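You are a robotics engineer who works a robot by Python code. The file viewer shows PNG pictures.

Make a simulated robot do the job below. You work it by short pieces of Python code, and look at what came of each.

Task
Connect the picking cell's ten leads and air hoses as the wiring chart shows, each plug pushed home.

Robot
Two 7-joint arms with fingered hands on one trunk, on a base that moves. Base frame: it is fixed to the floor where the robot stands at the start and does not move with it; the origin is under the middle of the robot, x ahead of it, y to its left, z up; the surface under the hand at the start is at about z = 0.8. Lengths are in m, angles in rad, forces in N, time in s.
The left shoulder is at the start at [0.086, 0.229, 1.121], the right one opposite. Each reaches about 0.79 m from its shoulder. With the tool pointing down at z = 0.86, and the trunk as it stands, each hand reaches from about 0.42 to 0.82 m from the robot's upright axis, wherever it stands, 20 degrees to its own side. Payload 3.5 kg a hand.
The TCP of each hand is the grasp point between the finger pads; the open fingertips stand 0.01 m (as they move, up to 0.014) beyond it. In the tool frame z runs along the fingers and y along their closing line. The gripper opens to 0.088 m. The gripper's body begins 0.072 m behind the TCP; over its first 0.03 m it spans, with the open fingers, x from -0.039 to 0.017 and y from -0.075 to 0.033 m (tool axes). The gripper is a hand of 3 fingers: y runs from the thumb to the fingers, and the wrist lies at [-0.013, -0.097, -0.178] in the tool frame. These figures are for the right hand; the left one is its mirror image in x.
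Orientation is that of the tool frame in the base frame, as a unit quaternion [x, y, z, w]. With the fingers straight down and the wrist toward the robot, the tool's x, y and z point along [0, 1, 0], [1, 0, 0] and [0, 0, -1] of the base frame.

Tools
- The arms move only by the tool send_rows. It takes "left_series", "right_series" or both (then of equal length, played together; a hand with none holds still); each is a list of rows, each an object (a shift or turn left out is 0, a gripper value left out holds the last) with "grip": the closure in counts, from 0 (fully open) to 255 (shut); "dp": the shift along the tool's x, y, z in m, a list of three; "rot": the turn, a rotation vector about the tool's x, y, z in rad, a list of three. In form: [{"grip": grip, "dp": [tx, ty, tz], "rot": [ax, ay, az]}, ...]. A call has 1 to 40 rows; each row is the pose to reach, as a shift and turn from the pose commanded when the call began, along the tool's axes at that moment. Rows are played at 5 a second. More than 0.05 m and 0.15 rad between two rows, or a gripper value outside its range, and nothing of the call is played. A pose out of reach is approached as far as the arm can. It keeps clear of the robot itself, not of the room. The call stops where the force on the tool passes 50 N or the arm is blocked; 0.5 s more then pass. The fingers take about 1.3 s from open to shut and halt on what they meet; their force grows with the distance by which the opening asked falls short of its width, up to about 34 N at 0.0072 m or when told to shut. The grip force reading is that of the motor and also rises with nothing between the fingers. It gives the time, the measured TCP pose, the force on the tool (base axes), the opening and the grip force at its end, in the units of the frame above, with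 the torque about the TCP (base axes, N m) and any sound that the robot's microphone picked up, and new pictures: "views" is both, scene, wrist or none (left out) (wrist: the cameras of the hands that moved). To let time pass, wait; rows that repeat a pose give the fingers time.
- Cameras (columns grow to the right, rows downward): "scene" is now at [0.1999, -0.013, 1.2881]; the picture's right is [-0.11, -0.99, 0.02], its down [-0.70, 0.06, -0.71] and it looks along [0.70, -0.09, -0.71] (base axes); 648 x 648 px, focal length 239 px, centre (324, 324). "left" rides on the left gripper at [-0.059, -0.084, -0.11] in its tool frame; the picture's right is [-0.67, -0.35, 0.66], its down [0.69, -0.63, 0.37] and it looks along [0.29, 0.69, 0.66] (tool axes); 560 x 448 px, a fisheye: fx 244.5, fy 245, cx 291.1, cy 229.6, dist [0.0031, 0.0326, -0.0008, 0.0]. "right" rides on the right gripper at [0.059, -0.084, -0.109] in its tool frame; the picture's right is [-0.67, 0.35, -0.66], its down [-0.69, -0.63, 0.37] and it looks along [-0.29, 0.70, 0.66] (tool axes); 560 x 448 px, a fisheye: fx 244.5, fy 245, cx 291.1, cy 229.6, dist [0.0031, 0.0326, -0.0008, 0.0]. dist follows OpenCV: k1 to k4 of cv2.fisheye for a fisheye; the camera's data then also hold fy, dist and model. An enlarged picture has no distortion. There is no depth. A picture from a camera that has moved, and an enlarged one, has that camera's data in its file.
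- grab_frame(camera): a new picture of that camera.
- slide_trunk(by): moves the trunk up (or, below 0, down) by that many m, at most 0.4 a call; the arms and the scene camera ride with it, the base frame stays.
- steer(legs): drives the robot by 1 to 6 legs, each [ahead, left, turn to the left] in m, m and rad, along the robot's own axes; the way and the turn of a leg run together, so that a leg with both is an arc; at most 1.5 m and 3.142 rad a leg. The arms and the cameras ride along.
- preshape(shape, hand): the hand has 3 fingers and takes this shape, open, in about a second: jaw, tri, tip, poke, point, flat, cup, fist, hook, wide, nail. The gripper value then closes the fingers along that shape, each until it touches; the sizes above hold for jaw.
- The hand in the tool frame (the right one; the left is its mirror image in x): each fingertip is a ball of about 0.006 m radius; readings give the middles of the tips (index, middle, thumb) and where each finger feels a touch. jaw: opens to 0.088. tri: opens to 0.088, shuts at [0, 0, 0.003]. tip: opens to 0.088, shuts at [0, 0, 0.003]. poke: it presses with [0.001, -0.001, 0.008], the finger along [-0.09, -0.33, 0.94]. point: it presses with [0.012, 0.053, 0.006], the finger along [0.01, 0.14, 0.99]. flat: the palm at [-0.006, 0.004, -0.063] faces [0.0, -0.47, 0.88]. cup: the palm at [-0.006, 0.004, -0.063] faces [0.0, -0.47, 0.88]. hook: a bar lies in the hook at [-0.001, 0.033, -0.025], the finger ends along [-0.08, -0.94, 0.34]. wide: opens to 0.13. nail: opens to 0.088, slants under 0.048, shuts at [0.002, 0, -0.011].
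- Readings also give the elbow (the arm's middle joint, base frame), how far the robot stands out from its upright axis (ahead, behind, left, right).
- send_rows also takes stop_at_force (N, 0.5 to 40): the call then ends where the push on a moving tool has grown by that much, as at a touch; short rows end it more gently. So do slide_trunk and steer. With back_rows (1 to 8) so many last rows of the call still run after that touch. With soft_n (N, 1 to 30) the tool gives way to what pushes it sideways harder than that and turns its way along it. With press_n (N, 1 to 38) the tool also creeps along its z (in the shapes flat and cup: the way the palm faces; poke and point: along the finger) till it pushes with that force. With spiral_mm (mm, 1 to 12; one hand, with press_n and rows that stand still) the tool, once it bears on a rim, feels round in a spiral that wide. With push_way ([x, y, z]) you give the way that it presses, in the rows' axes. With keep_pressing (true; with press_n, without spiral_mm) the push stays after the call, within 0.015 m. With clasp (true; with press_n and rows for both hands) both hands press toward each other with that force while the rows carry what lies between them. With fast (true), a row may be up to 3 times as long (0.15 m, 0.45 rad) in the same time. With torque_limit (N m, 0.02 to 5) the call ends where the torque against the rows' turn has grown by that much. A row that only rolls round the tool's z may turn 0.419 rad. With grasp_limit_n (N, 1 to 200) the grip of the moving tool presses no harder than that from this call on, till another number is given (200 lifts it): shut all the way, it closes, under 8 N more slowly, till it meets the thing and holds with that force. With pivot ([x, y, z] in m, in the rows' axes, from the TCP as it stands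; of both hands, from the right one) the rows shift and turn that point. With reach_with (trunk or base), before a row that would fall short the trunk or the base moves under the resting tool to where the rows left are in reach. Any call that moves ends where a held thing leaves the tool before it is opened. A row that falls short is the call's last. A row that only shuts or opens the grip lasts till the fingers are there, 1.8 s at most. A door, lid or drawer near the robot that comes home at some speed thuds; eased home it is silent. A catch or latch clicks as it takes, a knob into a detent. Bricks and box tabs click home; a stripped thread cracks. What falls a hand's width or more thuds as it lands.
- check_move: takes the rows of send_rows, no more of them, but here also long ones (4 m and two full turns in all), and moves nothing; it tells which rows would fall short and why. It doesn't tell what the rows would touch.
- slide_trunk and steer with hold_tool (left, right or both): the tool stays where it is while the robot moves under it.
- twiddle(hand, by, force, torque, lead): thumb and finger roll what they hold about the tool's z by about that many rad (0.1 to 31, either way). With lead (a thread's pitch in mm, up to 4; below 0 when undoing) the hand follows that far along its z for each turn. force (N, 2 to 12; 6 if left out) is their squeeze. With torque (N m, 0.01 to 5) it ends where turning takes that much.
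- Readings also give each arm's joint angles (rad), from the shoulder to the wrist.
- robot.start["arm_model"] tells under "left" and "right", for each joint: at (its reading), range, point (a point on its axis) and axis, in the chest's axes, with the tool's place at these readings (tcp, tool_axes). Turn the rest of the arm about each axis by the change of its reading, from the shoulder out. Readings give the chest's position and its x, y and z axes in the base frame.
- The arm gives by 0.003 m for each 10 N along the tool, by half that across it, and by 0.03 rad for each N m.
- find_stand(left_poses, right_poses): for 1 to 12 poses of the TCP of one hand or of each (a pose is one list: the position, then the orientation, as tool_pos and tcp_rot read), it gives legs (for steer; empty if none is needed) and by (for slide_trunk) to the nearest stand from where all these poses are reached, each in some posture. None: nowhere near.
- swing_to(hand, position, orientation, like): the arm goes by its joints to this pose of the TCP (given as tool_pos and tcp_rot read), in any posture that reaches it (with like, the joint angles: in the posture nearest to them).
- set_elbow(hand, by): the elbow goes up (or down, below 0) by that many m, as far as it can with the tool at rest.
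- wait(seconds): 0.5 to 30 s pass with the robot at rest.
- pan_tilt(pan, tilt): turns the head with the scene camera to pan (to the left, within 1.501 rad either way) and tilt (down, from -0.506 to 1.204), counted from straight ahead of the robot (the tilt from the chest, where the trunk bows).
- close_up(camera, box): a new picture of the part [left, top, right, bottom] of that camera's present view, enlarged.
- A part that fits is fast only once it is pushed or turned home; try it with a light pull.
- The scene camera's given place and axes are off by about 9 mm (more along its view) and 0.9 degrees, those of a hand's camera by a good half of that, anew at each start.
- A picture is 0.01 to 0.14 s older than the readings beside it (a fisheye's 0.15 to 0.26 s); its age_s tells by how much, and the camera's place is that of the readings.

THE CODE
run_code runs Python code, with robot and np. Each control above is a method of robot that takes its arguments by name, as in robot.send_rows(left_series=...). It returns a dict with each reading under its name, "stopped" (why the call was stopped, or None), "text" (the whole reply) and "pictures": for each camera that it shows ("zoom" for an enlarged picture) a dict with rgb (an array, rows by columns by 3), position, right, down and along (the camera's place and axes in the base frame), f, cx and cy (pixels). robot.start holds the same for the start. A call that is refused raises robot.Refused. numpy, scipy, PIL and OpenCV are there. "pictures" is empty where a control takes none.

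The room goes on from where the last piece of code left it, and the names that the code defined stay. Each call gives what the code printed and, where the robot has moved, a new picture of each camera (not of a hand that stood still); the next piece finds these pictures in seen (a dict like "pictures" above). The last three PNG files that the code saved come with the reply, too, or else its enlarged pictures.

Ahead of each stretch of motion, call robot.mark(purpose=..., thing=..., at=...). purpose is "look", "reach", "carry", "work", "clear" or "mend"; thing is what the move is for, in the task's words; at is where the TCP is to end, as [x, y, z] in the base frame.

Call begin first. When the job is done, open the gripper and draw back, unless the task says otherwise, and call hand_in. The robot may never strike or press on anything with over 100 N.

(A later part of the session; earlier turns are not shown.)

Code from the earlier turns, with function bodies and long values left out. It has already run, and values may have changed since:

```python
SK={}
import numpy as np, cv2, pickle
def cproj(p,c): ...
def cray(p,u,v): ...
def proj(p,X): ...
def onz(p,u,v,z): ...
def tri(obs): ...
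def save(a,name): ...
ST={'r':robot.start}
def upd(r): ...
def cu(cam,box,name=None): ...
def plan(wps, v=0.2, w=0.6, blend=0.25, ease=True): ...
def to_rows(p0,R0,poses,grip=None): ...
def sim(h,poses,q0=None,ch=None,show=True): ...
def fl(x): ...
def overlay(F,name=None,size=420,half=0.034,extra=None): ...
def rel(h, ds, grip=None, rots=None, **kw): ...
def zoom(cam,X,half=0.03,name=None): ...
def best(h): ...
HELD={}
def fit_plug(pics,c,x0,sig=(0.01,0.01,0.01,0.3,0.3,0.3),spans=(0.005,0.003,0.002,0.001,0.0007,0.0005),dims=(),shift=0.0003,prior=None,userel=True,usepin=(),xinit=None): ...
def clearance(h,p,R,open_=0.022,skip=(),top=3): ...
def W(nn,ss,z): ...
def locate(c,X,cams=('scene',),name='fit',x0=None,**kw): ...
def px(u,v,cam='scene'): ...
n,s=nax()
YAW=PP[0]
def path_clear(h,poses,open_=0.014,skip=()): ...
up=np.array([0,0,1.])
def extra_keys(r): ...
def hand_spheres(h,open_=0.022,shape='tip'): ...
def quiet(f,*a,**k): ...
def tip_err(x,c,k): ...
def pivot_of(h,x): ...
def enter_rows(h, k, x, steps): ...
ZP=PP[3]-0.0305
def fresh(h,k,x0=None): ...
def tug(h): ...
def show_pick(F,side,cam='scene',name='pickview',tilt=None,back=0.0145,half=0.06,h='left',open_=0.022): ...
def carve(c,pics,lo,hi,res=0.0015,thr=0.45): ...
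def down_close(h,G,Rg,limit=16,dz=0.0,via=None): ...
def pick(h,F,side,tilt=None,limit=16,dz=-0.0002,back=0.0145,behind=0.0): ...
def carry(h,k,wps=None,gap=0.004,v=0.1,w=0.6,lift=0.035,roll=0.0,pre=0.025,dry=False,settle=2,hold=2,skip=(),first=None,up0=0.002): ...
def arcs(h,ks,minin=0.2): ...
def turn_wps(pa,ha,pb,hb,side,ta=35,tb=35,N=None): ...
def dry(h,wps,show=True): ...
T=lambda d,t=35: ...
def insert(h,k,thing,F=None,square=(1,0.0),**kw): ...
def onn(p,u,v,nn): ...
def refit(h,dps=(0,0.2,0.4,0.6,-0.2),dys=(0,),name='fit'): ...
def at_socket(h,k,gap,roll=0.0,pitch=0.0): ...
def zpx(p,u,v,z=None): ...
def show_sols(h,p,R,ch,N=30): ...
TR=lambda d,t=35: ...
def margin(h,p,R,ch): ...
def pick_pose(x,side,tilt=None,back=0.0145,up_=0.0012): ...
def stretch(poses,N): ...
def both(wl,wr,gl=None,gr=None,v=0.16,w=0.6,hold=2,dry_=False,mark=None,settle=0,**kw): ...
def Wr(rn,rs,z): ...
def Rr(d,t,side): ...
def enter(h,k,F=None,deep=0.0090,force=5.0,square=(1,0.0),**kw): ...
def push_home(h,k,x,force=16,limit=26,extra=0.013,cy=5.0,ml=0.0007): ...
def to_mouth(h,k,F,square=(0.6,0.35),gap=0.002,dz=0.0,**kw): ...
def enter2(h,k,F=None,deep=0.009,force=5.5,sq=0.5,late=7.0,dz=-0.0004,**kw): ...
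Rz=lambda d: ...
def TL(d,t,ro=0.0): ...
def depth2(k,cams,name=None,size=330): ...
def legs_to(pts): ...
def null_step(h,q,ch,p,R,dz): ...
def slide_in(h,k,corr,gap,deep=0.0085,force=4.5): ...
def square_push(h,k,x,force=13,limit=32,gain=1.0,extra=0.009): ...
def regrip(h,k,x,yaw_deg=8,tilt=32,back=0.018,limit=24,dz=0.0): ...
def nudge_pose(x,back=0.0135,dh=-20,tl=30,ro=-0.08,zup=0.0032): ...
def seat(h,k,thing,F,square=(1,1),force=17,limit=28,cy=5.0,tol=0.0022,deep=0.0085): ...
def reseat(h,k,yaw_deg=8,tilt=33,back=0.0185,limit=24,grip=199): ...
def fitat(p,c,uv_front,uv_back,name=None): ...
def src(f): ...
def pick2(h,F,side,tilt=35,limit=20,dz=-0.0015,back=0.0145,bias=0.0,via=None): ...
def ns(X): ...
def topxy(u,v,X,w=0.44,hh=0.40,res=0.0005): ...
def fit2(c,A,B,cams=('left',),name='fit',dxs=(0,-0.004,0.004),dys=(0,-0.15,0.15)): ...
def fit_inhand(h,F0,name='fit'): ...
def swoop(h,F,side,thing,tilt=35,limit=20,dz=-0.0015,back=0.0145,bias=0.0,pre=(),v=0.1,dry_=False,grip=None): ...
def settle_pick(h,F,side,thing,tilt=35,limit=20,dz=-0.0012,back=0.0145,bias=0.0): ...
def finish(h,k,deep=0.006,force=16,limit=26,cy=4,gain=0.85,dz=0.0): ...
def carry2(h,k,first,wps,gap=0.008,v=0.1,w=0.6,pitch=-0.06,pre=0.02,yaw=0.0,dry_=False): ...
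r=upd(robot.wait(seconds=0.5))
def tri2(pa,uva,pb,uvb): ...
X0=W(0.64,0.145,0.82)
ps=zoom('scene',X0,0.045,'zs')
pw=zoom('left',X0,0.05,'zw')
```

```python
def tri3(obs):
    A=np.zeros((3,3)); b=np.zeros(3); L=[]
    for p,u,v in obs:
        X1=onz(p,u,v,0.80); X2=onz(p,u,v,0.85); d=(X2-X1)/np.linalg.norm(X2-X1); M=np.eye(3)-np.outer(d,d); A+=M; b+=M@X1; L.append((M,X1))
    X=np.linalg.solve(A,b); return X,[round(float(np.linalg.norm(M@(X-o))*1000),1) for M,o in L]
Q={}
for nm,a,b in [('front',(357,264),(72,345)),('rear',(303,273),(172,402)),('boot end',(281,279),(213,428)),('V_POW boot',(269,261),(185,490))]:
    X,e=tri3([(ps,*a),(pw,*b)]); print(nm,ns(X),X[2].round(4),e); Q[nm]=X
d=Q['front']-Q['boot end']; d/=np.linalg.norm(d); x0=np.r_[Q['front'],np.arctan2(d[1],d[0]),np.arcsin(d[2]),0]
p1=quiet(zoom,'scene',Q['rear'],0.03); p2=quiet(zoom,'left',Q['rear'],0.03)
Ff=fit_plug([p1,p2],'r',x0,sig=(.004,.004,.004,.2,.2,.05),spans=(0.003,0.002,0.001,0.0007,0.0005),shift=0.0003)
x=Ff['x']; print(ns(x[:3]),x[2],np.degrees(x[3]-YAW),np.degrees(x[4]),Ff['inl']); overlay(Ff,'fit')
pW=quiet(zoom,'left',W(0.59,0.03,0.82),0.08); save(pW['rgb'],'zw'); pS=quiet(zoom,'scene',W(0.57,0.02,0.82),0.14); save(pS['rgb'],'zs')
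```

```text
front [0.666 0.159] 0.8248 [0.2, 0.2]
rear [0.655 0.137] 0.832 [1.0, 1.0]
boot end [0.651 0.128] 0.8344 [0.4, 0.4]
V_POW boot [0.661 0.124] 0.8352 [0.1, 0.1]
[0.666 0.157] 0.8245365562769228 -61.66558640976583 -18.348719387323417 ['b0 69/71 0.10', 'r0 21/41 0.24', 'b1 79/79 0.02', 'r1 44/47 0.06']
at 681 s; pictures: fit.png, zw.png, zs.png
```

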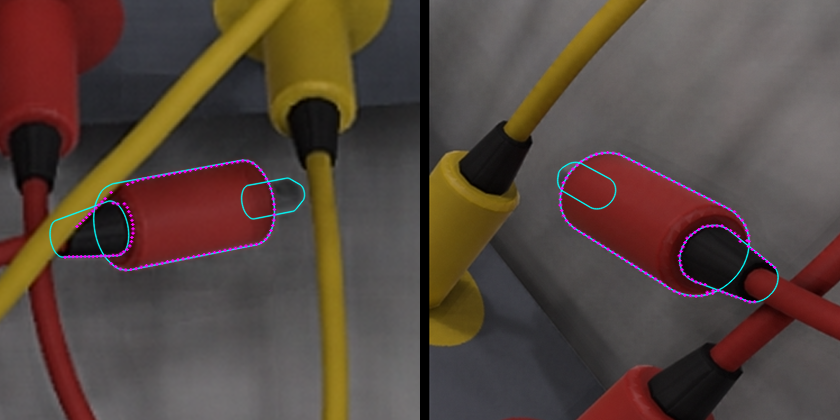

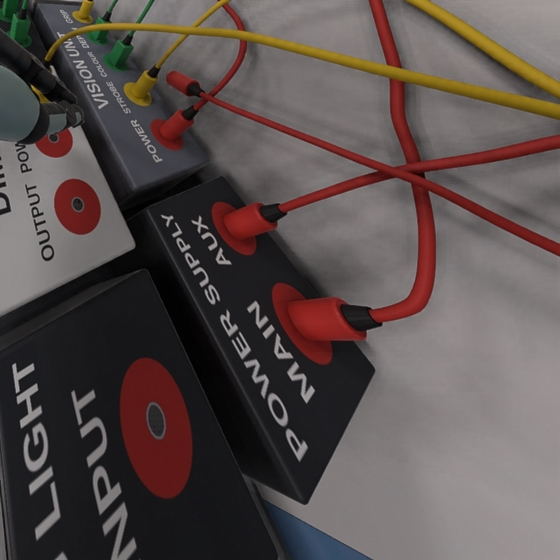

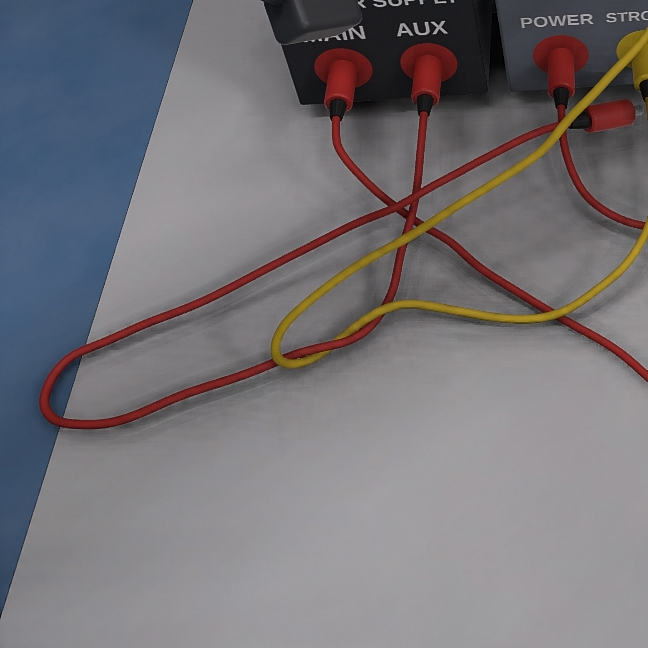

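```python
from scipy.interpolate import splprep, splev
from scipy.ndimage import map_coordinates, gaussian_filter
def snap(p,pts,c,N=200,half=9):
    pts=np.array(pts,float); tck,_=splprep(pts.T,s=0,k=min(3,len(pts)-1)); u=np.linspace(0,1,N); P=np.array(splev(u,tck)).T; D=np.array(splev(u,tck,der=1)).T; D/=np.linalg.norm(D,axis=1)[:,None]; Nn=D[:,::-1]*[1,-1]
    a=p['rgb'].astype(float); m=(a[...,0]-a[...,1]-10).clip(0,40) if c=='r' else (a[...,1]-a[...,2]-15).clip(0,40)
    t=np.arange(-half,half+.01,0.5); off=[]
    for q,nn in zip(P,Nn):
        S=q+t[:,None]*nn; w=map_coordinates(m,[S[:,1],S[:,0]],order=1); off.append((w*t).sum()/max(w.sum(),1e-6))
    from scipy.ndimage import median_filter, gaussian_filter1d
    off=gaussian_filter1d(median_filter(np.array(off),21),4); return P+off[:,None]*Nn
def rays(p,P):
    A=np.array([onz(p,u,v,0.80) for u,v in P]); B=np.array([onz(p,u,v,0.85) for u,v in P]); D=B-A; return A,D/np.linalg.norm(D,axis=1)[:,None]
def curve3(pa,Pa,pb,Pb,step=12):
    A,Da=rays(pa,Pa); B,Db=rays(pb,Pb); out=[]
    for i in range(0,len(A),step):
        cr=np.cross(Da[i],Db); d=((B-A[i])*cr).sum(1)/np.linalg.norm(cr,axis=1); j=np.where(d[:-1]*d[1:]<=0)[0]
        for j_ in j[:1]:
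            M=np.array([Da[i],-Db[j_]]).T; t=np.linalg.lstsq(M,B[j_]-A[i],rcond=None)[0]; out.append(A[i]+t[0]*Da[i])
    return np.array(out)
Rw=snap(pW,[(205,97),(260,119),(330,146),(420,182),(490,217),(556,248)],'r',half=8)
Rs=snap(pS,[(556,127),(520,139),(470,163),(415,195),(350,225),(280,262),(215,297),(150,322),(85,348)],'r',half=6)
RC=curve3(pW,Rw,pS,Rs)
for X in RC: print('red',ns(X),X[2].round(4))
Yw=snap(pW,[(55,45),(90,29),(160,30),(260,45),(360,66),(460,90),(556,111)],'y',half=9)
Ys=snap(pS,[(645,35),(600,85),(545,150),(480,195),(410,238),(340,278),(290,320),(277,352)],'y',half=7)
YC=curve3(pW,Yw,pS,Ys,15)
for X in YC: print('yel',ns(X),X[2].round(4))
for uv in [(215,297),(150,322),(85,348),(46,400),(65,424),(180,396)]: print(uv,ns(onz(pS,*uv,0.803)),ns(onz(pS,*uv,0.82)))
```

```text
red [0.64 0.11] 0.8403
red [0.633 0.099] 0.8414
red [0.629 0.09 ] 0.8404
red [0.625 0.082] 0.8392
red [0.621 0.075] 0.8381
red [0.618 0.068] 0.8368
red [0.615 0.062] 0.836
red [0.612 0.056] 0.8344
red [0.609 0.052] 0.8348
red [0.607 0.047] 0.8341
red [0.605 0.043] 0.8333
red [0.604 0.038] 0.832
red [0.604 0.034] 0.8304
red [0.603 0.03 ] 0.8298
red [0.602 0.026] 0.8279
red [0.601 0.023] 0.8284
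yel [0.608 0.153] 0.9129
yel [0.599 0.139] 0.9017
yel [0.592 0.127] 0.8922
yel [0.587 0.116] 0.8837
yel [0.582 0.105] 0.8785
yel [0.578 0.095] 0.8747
yel [0.575 0.086] 0.8712
yel [0.573 0.079] 0.8681
yel [0.57  0.072] 0.8654
yel [0.568 0.066] 0.8631
yel [0.566 0.061] 0.8616
yel [0.564 0.057] 0.8602
(215, 297) [ 0.583 -0.042] [ 0.57  -0.036]
(150, 322) [ 0.572 -0.07 ] [ 0.559 -0.062]
(85, 348) [ 0.56  -0.096] [ 0.548 -0.087]
(46, 400) [ 0.534 -0.105] [ 0.523 -0.096]
(65, 424) [ 0.521 -0.094] [ 0.511 -0.085]
(180, 396) [ 0.531 -0.048] [ 0.519 -0.041]
at 681 s; pictures: none, as the robot has not moved
```

```python
YCx=np.vstack([[SK['D_TRIG']-0.036*n],[W(0.635,0.178,0.933)],YC,[W(0.555,0.035,0.853),W(0.545,0.015,0.848),W(0.53,0.005,0.843),W(0.515,0.005,0.835)]])
def dens(C,st=0.003):
    return np.vstack([np.linspace(C[i],C[i+1],max(2,int(np.linalg.norm(C[i+1]-C[i])/st))) for i in range(len(C)-1)])
YD=dens(YCx); AUXC=dens(np.array([SK['AUX']-0.036*n,W(0.64,0.055,0.836),W(0.612,0.056,0.829),W(0.57,0.055,0.81)]))
def cord_clear(h,p,R,C,open_=0.022):
    nm,S,rr=hand_spheres(h,open_); P=p+S@R.T; d=np.linalg.norm(P[:,None]-C[None],axis=2).min(1)-rr-0.0022; i=np.argsort(d)[:2]; return [(nm[j],int(d[j]*1000)) for j in i]
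for i in (1,3,5,11,14):
    Pc=RC[i]
    for hd in (-55,-40,-25):
        for tl in (20,35):
            R=T(hd,tl); G=Pc-R@np.array([0,0,0.0015])
            print(i,ns(Pc),hd,tl,clearance('left',G,R,0.022,top=2),'Y',cord_clear('left',G,R,YD),'AUX',cord_clear('left',G,R,AUXC)[:1])
```

```text
1 [0.633 0.099] -55 20 [('wrist', 'units', -30), ('wrist', 'knobs', -29)] Y [('pip', 8), ('mcp', 16)] AUX [('th2', 21)]
1 [0.633 0.099] -55 35 [('wrist', 'units', -11), ('wrist', 'knobs', 1)] Y [('pip', 9), ('mcp', 11)] AUX [('th2', 18)]
1 [0.633 0.099] -40 20 [('wrist', 'units', -9), ('wrist', 'knobs', -2)] Y [('mcp', 10), ('pip', 11)] AUX [('th2', 18)]
1 [0.633 0.099] -40 35 [('th2', 'plug_AUX', 15), ('th3', 'plug_AUX', 23)] Y [('mcp', 3), ('mcp', 12)] AUX [('th2', 16)]
1 [0.633 0.099] -25 20 [('th2', 'plug_AUX', 18), ('wrist', 'units', 18)] Y [('mcp', 6), ('mcp', 15)] AUX [('th2', 17)]
1 [0.633 0.099] -25 35 [('th2', 'plug_AUX', 19), ('th', 'plug_AUX', 23)] Y [('mcp', -2), ('mcp', 8)] AUX [('th2', 15)]
3 [0.625 0.082] -55 20 [('wrist', 'units', -25), ('wrist', 'knobs', -20)] Y [('pip', 2), ('pip', 13)] AUX [('th2', 8)]
3 [0.625 0.082] -55 35 [('wrist', 'units', 5), ('th2', 'plug_AUX', 10)] Y [('pip', 4), ('pip', 11)] AUX [('th2', 5)]
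3 [0.625 0.082] -40 20 [('wrist', 'units', -1), ('wrist', 'knobs', 8)] Y [('pip', 6), ('mcp', 12)] AUX [('th', 6)]
3 [0.625 0.082] -40 35 [('th2', 'plug_AUX', 15), ('th', 'plug_AUX', 17)] Y [('mcp', 4), ('pip', 7)] AUX [('th2', 5)]
3 [0.625 0.082] -25 20 [('th2', 'plug_AUX', 19), ('th', 'plug_AUX', 19)] Y [('mcp', 8), ('pip', 10)] AUX [('th', 4)]
3 [0.625 0.082] -25 35 [('th', 'plug_AUX', 19), ('th2', 'plug_AUX', 21)] Y [('mcp', 0), ('mcp', 10)] AUX [('th', 4)]
5 [0.618 0.068] -55 20 [('wrist', 'units', -19), ('wrist', 'knobs', -9)] Y [('pip', 0), ('pip', 11)] AUX [('th', -4)]
5 [0.618 0.068] -55 35 [('th2', 'plug_AUX', 16), ('th', 'plug_AUX', 18)] Y [('pip', 0), ('pip', 8)] AUX [('th', -3)]
5 [0.618 0.068] -40 20 [('wrist', 'units', 8), ('th2', 'plug_AUX', 19)] Y [('pip', 2), ('mcp', 13)] AUX [('th', -5)]
5 [0.618 0.068] -40 35 [('th', 'plug_AUX', 21), ('th2', 'plug_AUX', 22)] Y [('pip', 3), ('mcp', 6)] AUX [('th', -5)]
5 [0.618 0.068] -25 20 [('th', 'plug_AUX', 24), ('th2', 'plug_AUX', 25)] Y [('pip', 6), ('mcp', 9)] AUX [('th', -4)]
5 [0.618 0.068] -25 35 [('th', 'plug_AUX', 24), ('th2', 'plug_AUX', 28)] Y [('mcp', 1), ('pip', 8)] AUX [('th', -4)]
11 [0.604 0.038] -55 20 [('wrist', 'units', 7), ('wrist', 'knobs', 19)] Y [('pip', -5), ('pip', 8)] AUX [('idx', 4)]
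11 [0.604 0.038] -55 35 [('th2', 'plug_MAIN', 28), ('th3', 'plug_MAIN', 31)] Y [('pip', -4), ('pip', 6)] AUX [('idx', 4)]
11 [0.604 0.038] -40 20 [('th2', 'plug_MAIN', 32), ('wrist', 'units', 34)] Y [('pip', -4), ('pip', 10)] AUX [('idx', 1)]
11 [0.604 0.038] -40 35 [('th2', 'plug_MAIN', 34), ('th', 'plug_MAIN', 36)] Y [('pip', -2), ('pip', 6)] AUX [('idx', 1)]
11 [0.604 0.038] -25 20 [('th2', 'plug_MAIN', 37), ('th', 'plug_MAIN', 39)] Y [('pip', 0), ('mcp', 13)] AUX [('idx', 0)]
11 [0.604 0.038] -25 35 [('th', 'plug_MAIN', 39), ('th2', 'plug_MAIN', 40)] Y [('pip', 1), ('mcp', 5)] AUX [('idx', 0)]
14 [0.602 0.026] -55 20 [('wrist', 'units', 17), ('th2', 'plug_MAIN', 28)] Y [('pip', -3), ('pip', 10)] AUX [('idx', 12)]
14 [0.602 0.026] -55 35 [('th2', 'plug_MAIN', 30), ('th3', 'plug_MAIN', 33)] Y [('pip', -2), ('pip', 9)] AUX [('idx', 12)]
14 [0.602 0.026] -40 20 [('th2', 'plug_MAIN', 33), ('th3', 'plug_MAIN', 35)] Y [('pip', -2), ('pip', 12)] AUX [('idx', 9)]
14 [0.602 0.026] -40 35 [('th2', 'plug_MAIN', 36), ('th', 'plug_MAIN', 37)] Y [('pip', -1), ('pip', 9)] AUX [('idx', 9)]
14 [0.602 0.026] -25 20 [('th2', 'plug_MAIN', 39), ('th', 'plug_MAIN', 41)] Y [('pip', 1), ('mcp', 14)] AUX [('idx', 7)]
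14 [0.602 0.026] -25 35 [('pip', 'table', 38), ('th', 'plug_MAIN', 40)] Y [('pip', 2), ('mcp', 6)] AUX [('idx', 6)]
at 681 s; pictures: none, as the robot has not moved
```

```python
h='left'; HELD.pop(h,None) if False else None
Pc=RC[2]; Rc=T(-40,33); Gc=Pc-Rc@np.array([0,-0.0003,0.0012]); p0,R0=best(h)
wps=[(W(0.652,0.118,0.915),T(-15,37)),(Gc+[0,0,0.03]+0.004*n,T(-36,34)),(Gc+[0,0,0.01],Rc),(Gc,Rc)]
poses=plan([(p0,R0)]+wps,0.08,0.55)
print(len(poses),path_clear(h,poses,0.022),min(cord_clear(h,p,R,YD)[0][1] for p,R in poses),[cord_clear(h,p,R,YD)[0][1] for p,R in poses])
rows=to_rows(p0,R0,poses+[poses[-1]]*2,196); c=robot.check_move(left_series=rows); print(c['text'][:200]); sim(h,poses)
```

```text
11 [(8, 'dip', 'plug_D_TRIG'), (10, 'pip', 'plug_D_TRIG'), (14, 'th2', 'plug_AUX'), (16, 'idx', 'plug_D_TRIG')] 0 [12, 9, 7, 7, 7, 5, 3, 0, 0, 6, 4]
every row is in reach
left fingertips at the last pose, as now bent (base frame): [[0.603, -0.189, 0.836], [0.599, -0.173, 0.878], [0.609, -0.185, 0.838]]
0 [ 1.53  0.66 -1.03  1.34  1.65 -1.04 -0.48] elb [0.41 0.1  1.06] 0.0 0.0
4 [ 1.34  0.69 -0.86  1.31  1.95 -1.12 -1.12] elb [0.4  0.13 1.02] 0.0 0.0
8 [ 1.26  0.58 -0.72  1.07  2.22 -1.53 -1.49] elb [0.39 0.11 0.99] 0.0 0.001
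10 [ 1.24  0.54 -0.66  1.03  2.19 -1.58 -1.52] elb [0.39 0.1  0.98] 0.0 0.0
at 681 s; pictures: scene
```

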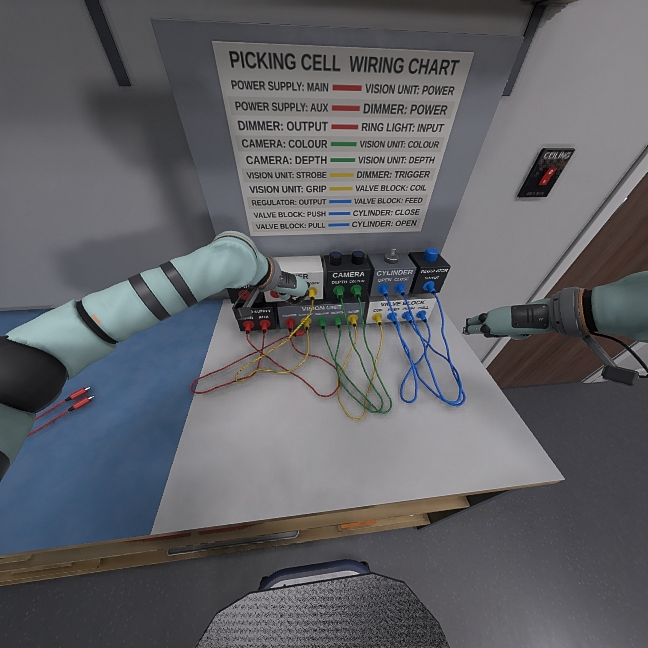

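```python
robot.mark(purpose='mend',thing='cord of the red lead whose plug slipped',at=fl(Gc))
r=upd(robot.send_rows(left_series=rows,stop_at_force=None) if False else robot.send_rows(left_series=rows)); print(r['stopped'],extra_keys(r),r['left_fingertips'],r['left_ft_force'])
pw=quiet(zoom,'left',Pc,0.035); ps=quiet(zoom,'scene',Pc,0.04)
p0,R0=best(h); print(((p0-Gc)*1000).round(1))
ims=[]
for p_ in (pw,ps):
    a=p_['rgb'].copy()
    for X in RC[:8]:
        u,v=proj(p_,X); cv2.circle(a,(int(u),int(v)),3,(0,255,255),-1)
    for t in np.array(r['left_fingertips'])[[0,2]]:
        u,v=proj(p_,p0+R0@t); cv2.circle(a,(int(u),int(v)),5,(0,255,0),-1)
    ims.append(cv2.resize(a,(520,520)))
save(np.hstack(ims),'fit')
```

```text
None {'stops so far': 1} [[0.0006, 0.0155, 0.0035], [0.0079, -0.0037, -0.0406], [0.0009, -0.017, 0.0029]] [-1.6, 0.2, -0.2]
[-0.8  0.6 -1.1]
at 684 s; pictures: scene, left, fit.png
```

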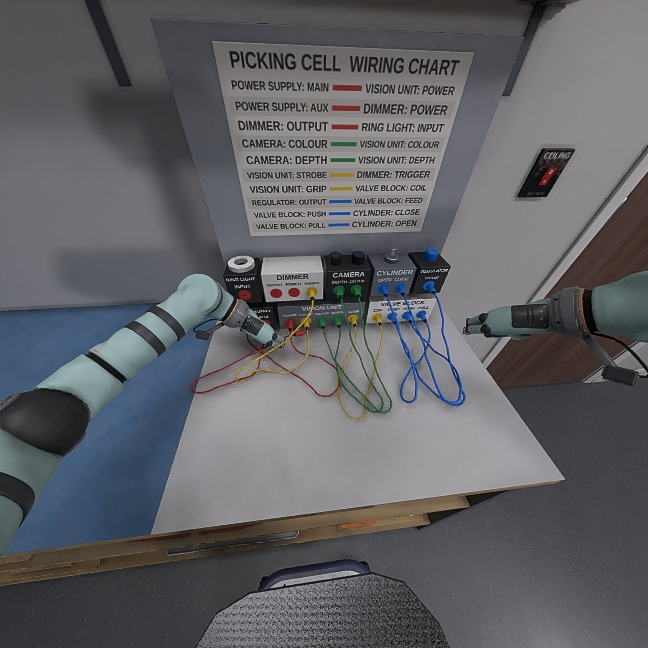

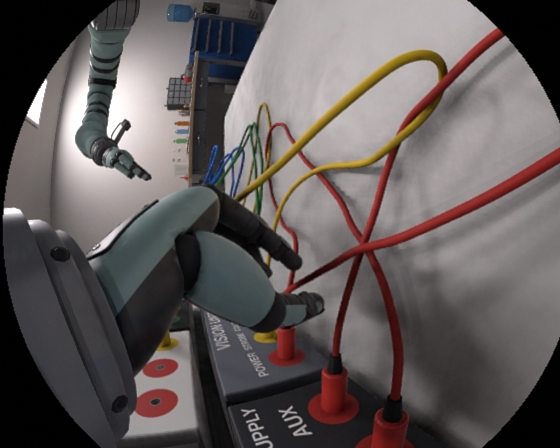

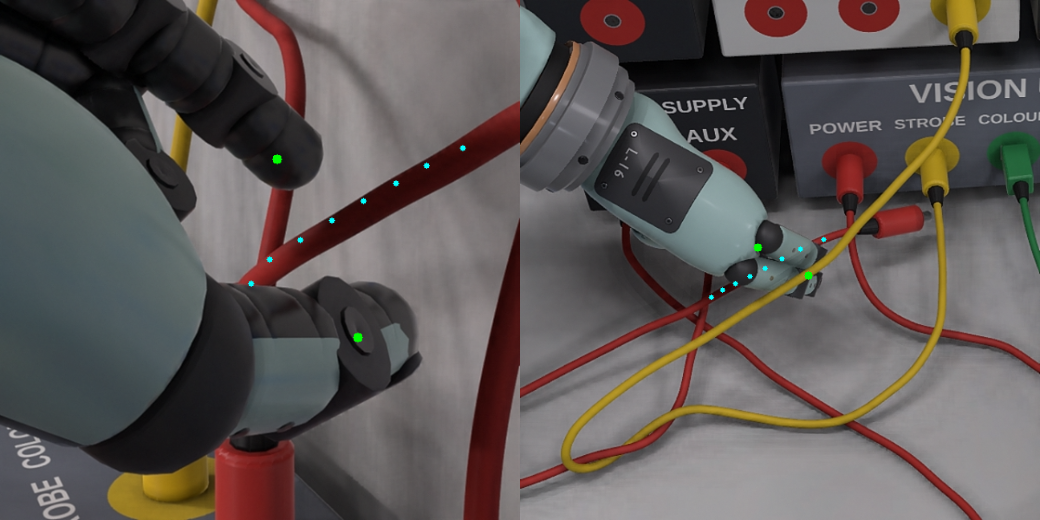

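```python
r=rel(h,[up*0.001]*4,grip=[255]*4,grasp_limit_n=14); print(r['stopped'],r['left_fingertips'],r['left_touch'],r['left_gripper_force'],r['left_width'])
pw=quiet(zoom,'left',Pc,0.035); ps=quiet(zoom,'scene',Pc,0.04)
save(np.hstack([cv2.resize(p_['rgb'],(520,520)) for p_ in (pw,ps)]),'fit')
```

```text
Traceback (most recent call last):
  File "code266", line 2, in <module>
    r=rel(h,[up*0.001]*4,grip=[255]*4,grasp_limit_n=14); print(r['stopped'],r['left_fingertips'],r['left_touch'],r['left_gripper_force'],r['left_width'])
                                                                                                 ~^^^^^^^^^^^^^^
KeyError: 'left_touch'
at 686 s; pictures: scene, left
```

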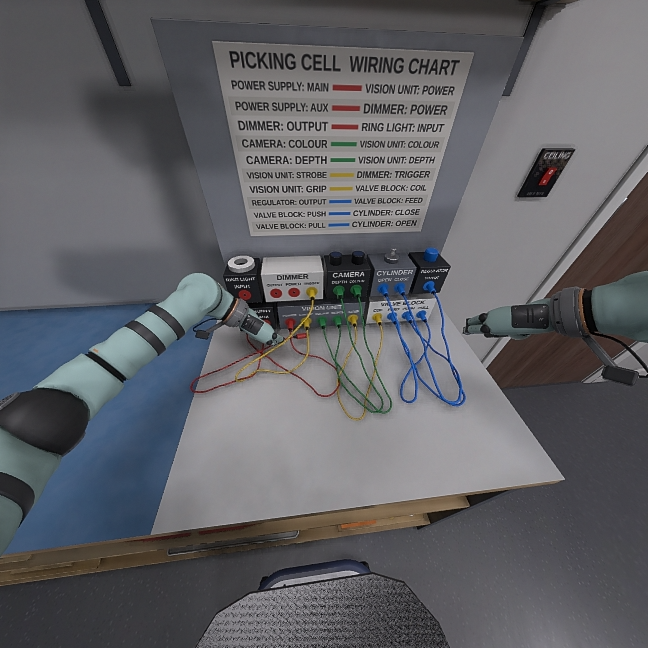

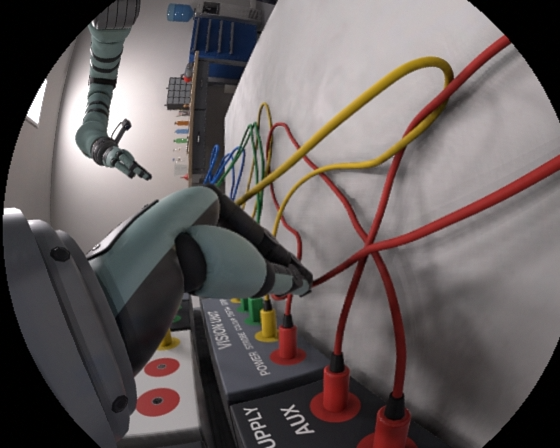

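```python
r=ST['r']; print(r['stopped'],r['left_fingertips'],r.get('left_touch'),r['left_gripper_force'],r['left_width'])
pw=quiet(zoom,'left',Pc,0.035); ps=quiet(zoom,'scene',Pc,0.04); p0,R0=best(h)
ims=[]
for p_ in (pw,ps):
    a=p_['rgb'].copy()
    for X in RC[:8]:
        u,v=proj(p_,X); cv2.circle(a,(int(u),int(v)),2,(0,255,255),-1)
    for t in np.array(r['left_fingertips'])[[0,2]]:
        u,v=proj(p_,p0+R0@t); cv2.circle(a,(int(u),int(v)),4,(0,255,0),-1)
    ims.append(cv2.resize(a,(560,560)))
save(np.hstack(ims),'fit')
```

```text
None [[-0.0017, -0.0014, 0.0016], [0.0084, -0.0025, -0.0446], [0.0037, 0.0001, 0.0017]] None 13.3 0.0
at 694 s; pictures: fit.png
```

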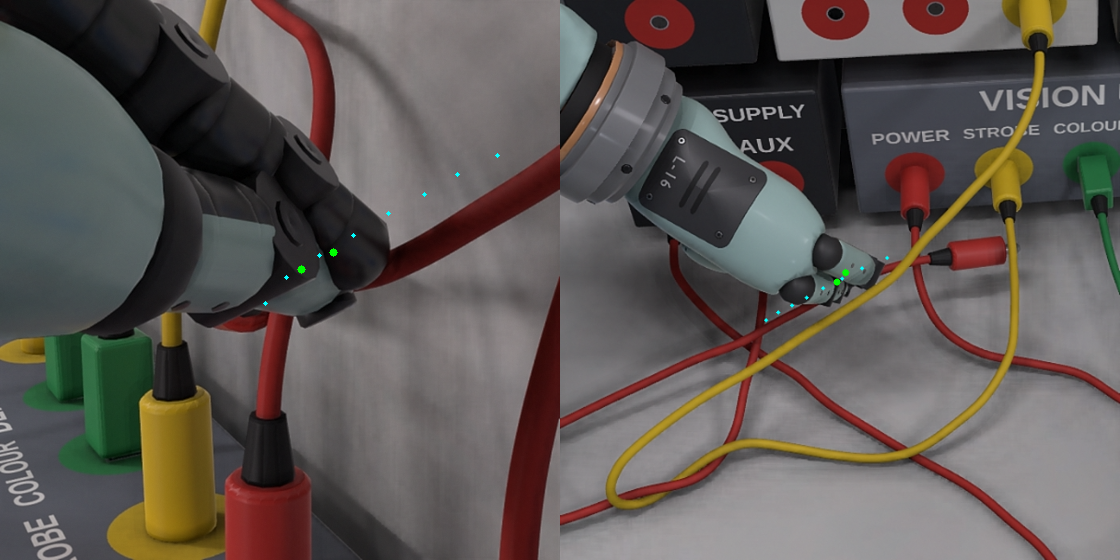

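```python
r=rel(h,[up*0.0]*3,grip=[200]*3); print(r['left_fingertips'],r['left_width'])
pw=quiet(zoom,'left',Pc,0.04); ps=quiet(zoom,'scene',Pc,0.05); p0,R0=best(h)
save(pw['rgb'],'zw'); save(ps['rgb'],'zs')
for p_ in (pw,ps): print([np.round(proj(p_,X)).astype(int).tolist() for X in RC[:12:2]])
```

```text
[[-0.001, 0.0159, 0.0037], [0.0078, -0.003, -0.0401], [0.0006, -0.0172, 0.0036]] 0.0205
[[271, 298], [319, 256], [379, 219], [440, 185], [493, 145], [552, 116]]
[[379, 299], [326, 323], [286, 344], [253, 362], [226, 377], [201, 389]]
at 697 s; pictures: scene, left, zw.png, zs.png
```

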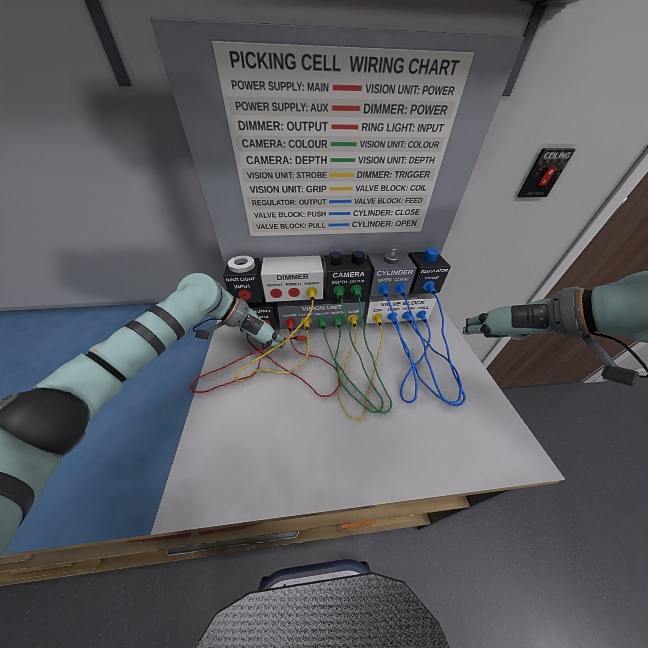

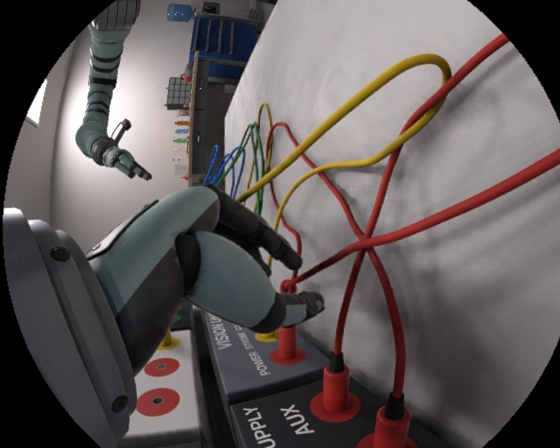

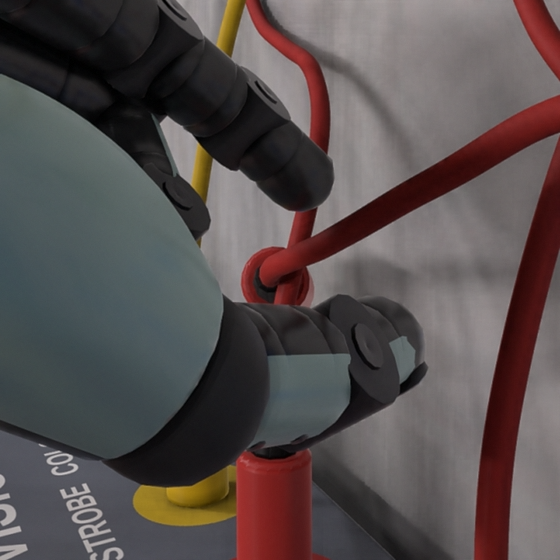

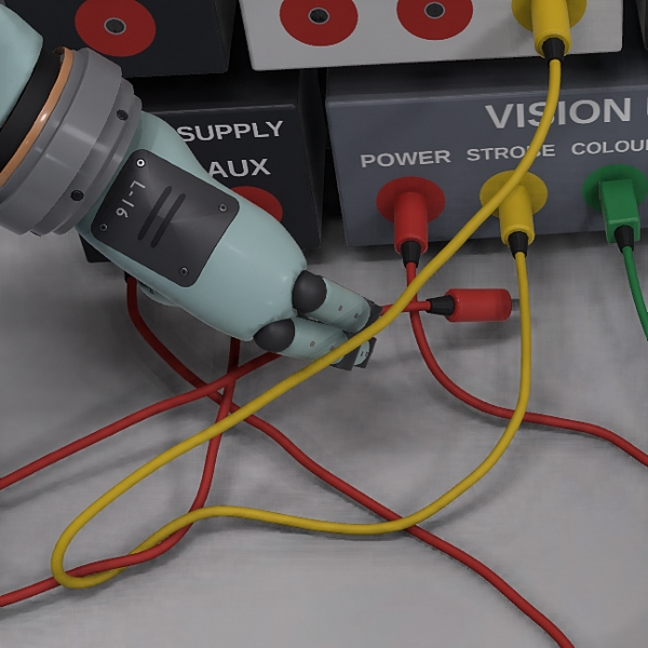

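```python
# rays from the wrist view, cut with the near-vertical plane through the cord seen in the scene view on both sides of the hand
Rw=snap(pw,[(285,263),(330,242),(390,206),(450,172),(505,139),(552,113)],'r',half=26)
Rs=snap(ps,[(425,306),(395,310),(335,331),(275,359),(230,380),(180,402),(100,436),(10,480)],'r',half=3)
RC2=curve3(pw,Rw,ps,Rs,14)
for X in RC2: print(ns(X),X[2].round(4),(R0.T@(X-p0)*1000).round(1))
for nm,a,b in [('boot end',(428,306),(272,273))]:
    X,e=tri3([(ps,*a),(pw,*b)]); print(nm,ns(X),X[2].round(4),e,(R0.T@(X-p0)*1000).round(1))
```

```text
[0.635 0.112] 0.8367 [14.2 12.5 15.2]
[0.63  0.102] 0.8377 [6.4 7.9 8.8]
[0.628 0.095] 0.8372 [1.  4.3 6. ]
[0.626 0.09 ] 0.836 [-3.5  1.7  4.4]
[0.624 0.085] 0.8356 [-8.3 -1.   1.8]
[0.621 0.079] 0.8354 [-13.   -3.6  -1. ]
[0.619 0.074] 0.835 [-17.1  -5.9  -3.3]
[0.617 0.07 ] 0.8348 [-21.2  -8.2  -5.6]
[0.615 0.066] 0.8342 [-24.8 -10.1  -7.3]
[0.613 0.062] 0.8338 [-28.2 -11.9  -9.1]
[0.611 0.058] 0.8335 [-31.5 -13.7 -10.9]
[0.61  0.055] 0.8329 [-34.6 -15.  -12.1]
[0.608 0.051] 0.8328 [-37.6 -16.8 -14. ]
[0.607 0.048] 0.8324 [-40.4 -18.3 -15.3]
[0.606 0.045] 0.832 [-43.  -19.9 -16.6]
boot end [0.641 0.13 ] 0.8324 [0.4, 0.4] [25.3 22.4 27.5]
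at 697 s; pictures: none, as the robot has not moved
```

```python
d=R0@np.array([-0.0035,0.0017,0.0072]); print((d*1000).round(1))
r=rel(h,[d*0.5,d,d,d,d,d,d,d],grip=[200,200,200,218,232,241,241,241],grasp_limit_n=5); print(r['stopped'],r['left_fingertips'],r.get('left_touch'),r['left_gripper_force'],r['left_width'])
pw=quiet(zoom,'left',Pc,0.035); save(pw['rgb'],'zw')
```

```text
[-0.7 -1.9 -7.9]
None [[-0.0013, 0.0084, 0.0028], [0.0082, -0.003, -0.0395], [0.0003, -0.0077, 0.0022]] None 0.1 0.0051
at 700 s; pictures: scene, left, zw.png
```

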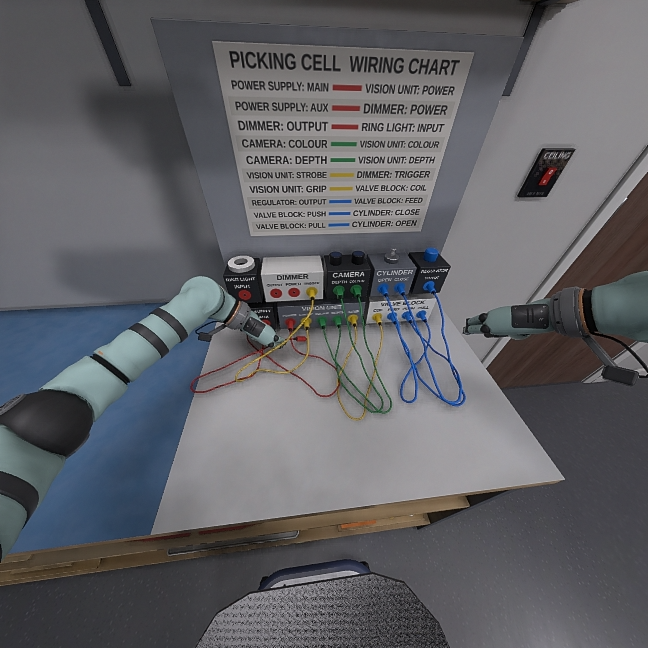

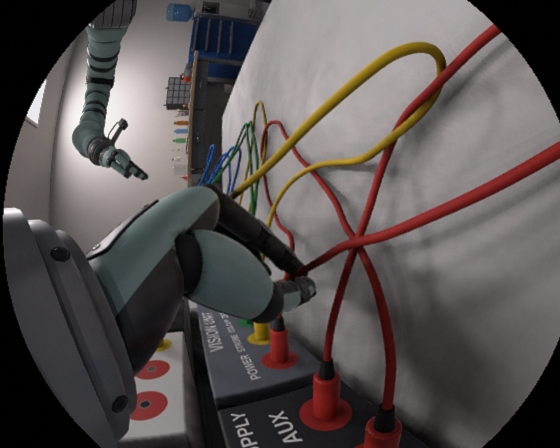

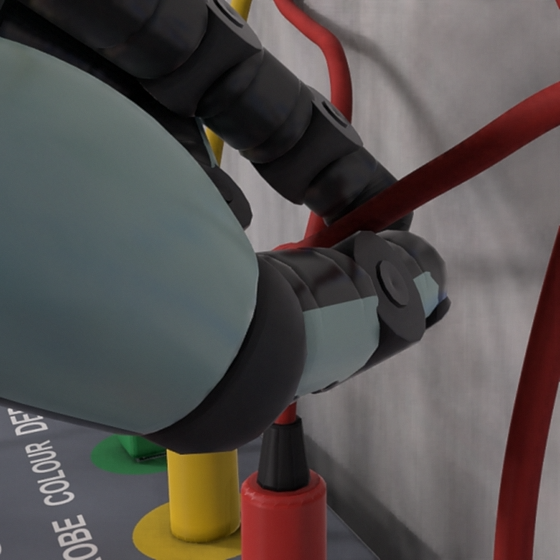

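```python
r=rel(h,[d*0]*3,grip=[255]*3,grasp_limit_n=5); print(r['stopped'],r['left_fingertips'],r.get('left_touch'),r['left_gripper_force'],r['left_width'])
pw=quiet(zoom,'left',Pc,0.035); ps=quiet(zoom,'scene',Pc,0.04)
save(np.hstack([cv2.resize(p_['rgb'],(560,560)) for p_ in (pw,ps)]),'fit')
```

```text
None [[-0.0031, 0.0035, 0.0036], [0.0082, -0.003, -0.0419], [-0.0013, -0.0028, 0.0039]] None 5.1 0.0001
at 701 s; pictures: scene, left, fit.png
```

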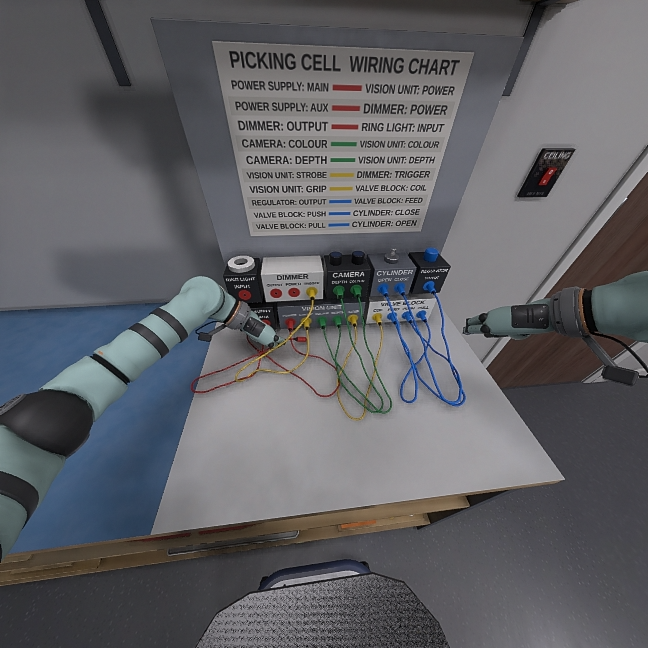

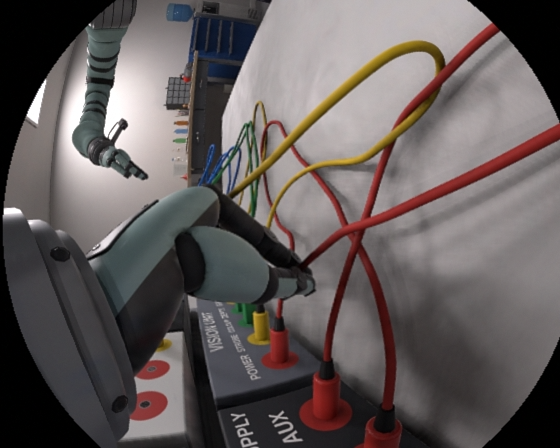

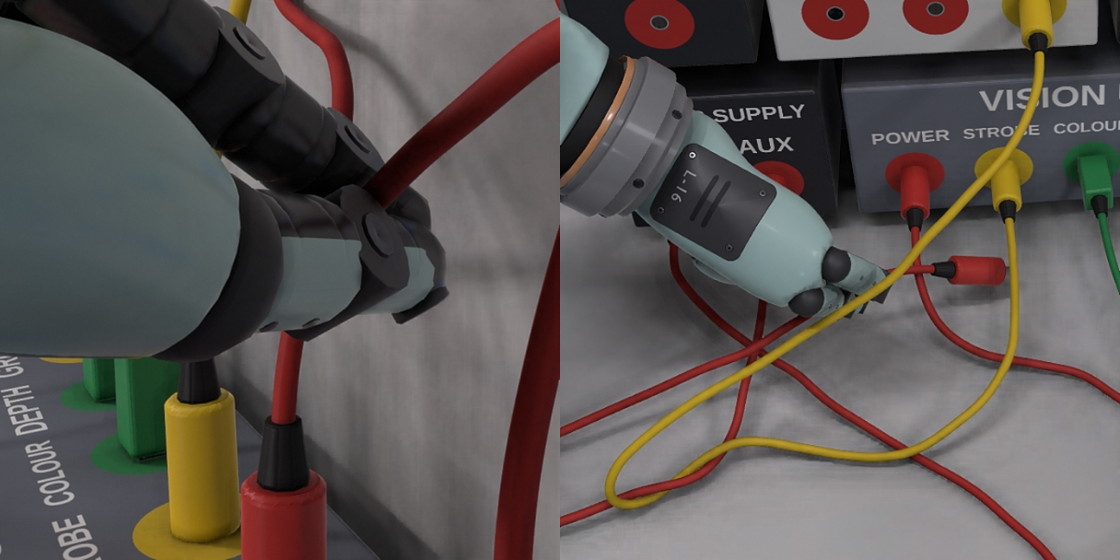

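```python
p0,R0=best(h); print(ns(p0),p0[2])
wps=[(W(0.634,0.072,0.862),T(-38,33)),(W(0.622,0.0,0.875),T(-28,33)),(W(0.60,-0.10,0.862),T(-10,33)),(W(0.595,-0.145,0.835),T(0,33))]
poses=plan([(p0,R0)]+wps,0.075,0.5)
print(len(poses),path_clear(h,poses,0.004),[cord_clear(h,p,R,YD,0.004)[0][1] for p,R in poses])
rows=to_rows(p0,R0,poses+[poses[-1]]*2); c=robot.check_move(left_series=rows); print(c['text'][:60])
if 'every row is in reach' in c['text']:
    robot.mark(purpose='mend',thing='draw the slipped red plug out to the open mat',at=fl(wps[-1][0]))
    r=upd(robot.send_rows(left_series=rows)); print(r['stopped'],extra_keys(r),r['left_fingertips'],r['left_ft_force'])
```

```text
[0.627 0.091] 0.8338840202435035
20 [(18, 'th', 'plug_AUX'), (19, 'th2', 'plug_AUX'), (23, 'th3', 'plug_AUX'), (25, 'wrist', 'units')] [2, 9, 10, 16, 22, 28, 35, 41, 46, 50, 53, 58, 65, 74, 82, 90, 98, 107, 114, 117]
every row is in reach
left fingertips at the last pose, as n
None {'stops so far': 1} [[-0.0006, 0.0031, 0.0028], [0.0072, -0.003, -0.0473], [-0.0001, -0.0033, 0.0033]] [-0.3, 0.2, -0.3]
at 706 s; pictures: scene, left
```

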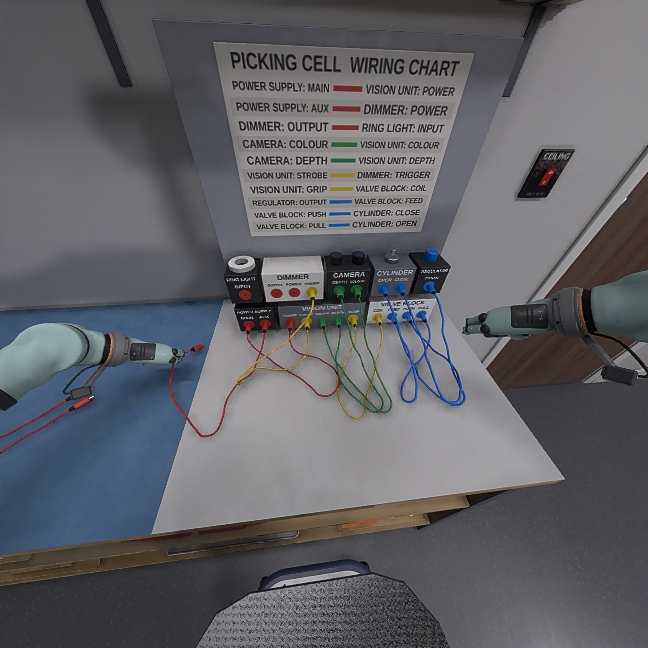

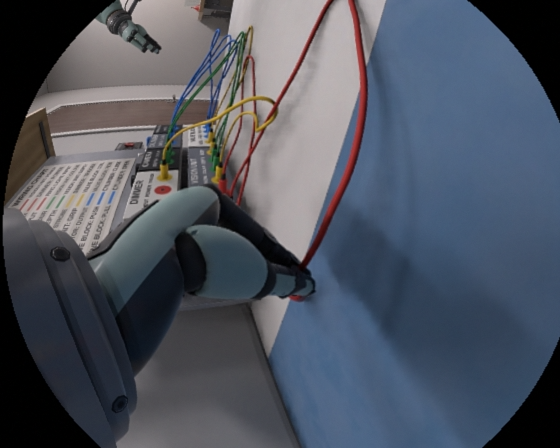

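```python
p0,R0=best(h); X=px(197,348); print(ns(X))
Fq=locate('r',X,cams=('scene',),name=None); x=Fq['x']
G,Rg=pick_pose(np.r_[x[:2],ZP,x[3],0,0],-1,35,0.0145); hd=np.degrees(x[3]-YAW); print(hd, clearance(h,G,Rg,0.024))
low=(p0-[0,0,0.016],R0)
poses=[(p0-[0,0,0.008],R0),low,low,low]; grips=[255,255,255,192]
ps_=plan([low,(p0+[0,0,0.012]+0.008*n,T(hd*0.3,34)),(G+[0,0,0.032],Rg)],0.08,0.55); poses+=ps_+[ps_[-1]]*2
rows=to_rows(p0,R0,poses,192)
for rw,g_ in zip(rows,grips): rw['grip']=g_
c=robot.check_move(left_series=rows); print(len(rows),c['text'][:60],path_clear(h,poses,0.024))
```

```text
fix l248 [ 0.2 -2.2 -0.2 -0.7 -0.2 -0.4] ['D_POW', 'D_TRIG', 'C_DEP', 'C_COL'] rms 0.11
fix s248 [ 0.   0.1 -0.1 -0.  -0.   0.1] ['D_POW', 'D_TRIG', 'D_OUT', 'V_STR', 'V_POW', 'V_COL', 'AUX', 'V_DEP'] rms 0.12
[ 0.653 -0.124]
front [0.6696 0.0047 0.8073] hd,pitch,roll [-72.9   0.5  -0. ] sd [0.76 0.44 0.65] [1.2 1.1 0. ] inl ['b0 51/68 0.06', 'r0 6/15 0.34'] sh [[-0.0, 0.0]]
  n 0.660 s -0.111 hd rel -63.8
-63.79993651775427 [('pip', 'table', 20), ('th3', 'table', 29), ('mcp', 'table', 41)]
19 left hand would fall short: row 14, 15, 16, 17, 18, 19 (row  [(29, 'pip', 'table'), (37, 'th3', 'table'), (50, 'mcp', 'table'), (58, 'th4', 'table')]
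at 723 s; pictures: scene, 2553_zoom.png, 2554_zoom.png, 2555_zoom.png
```

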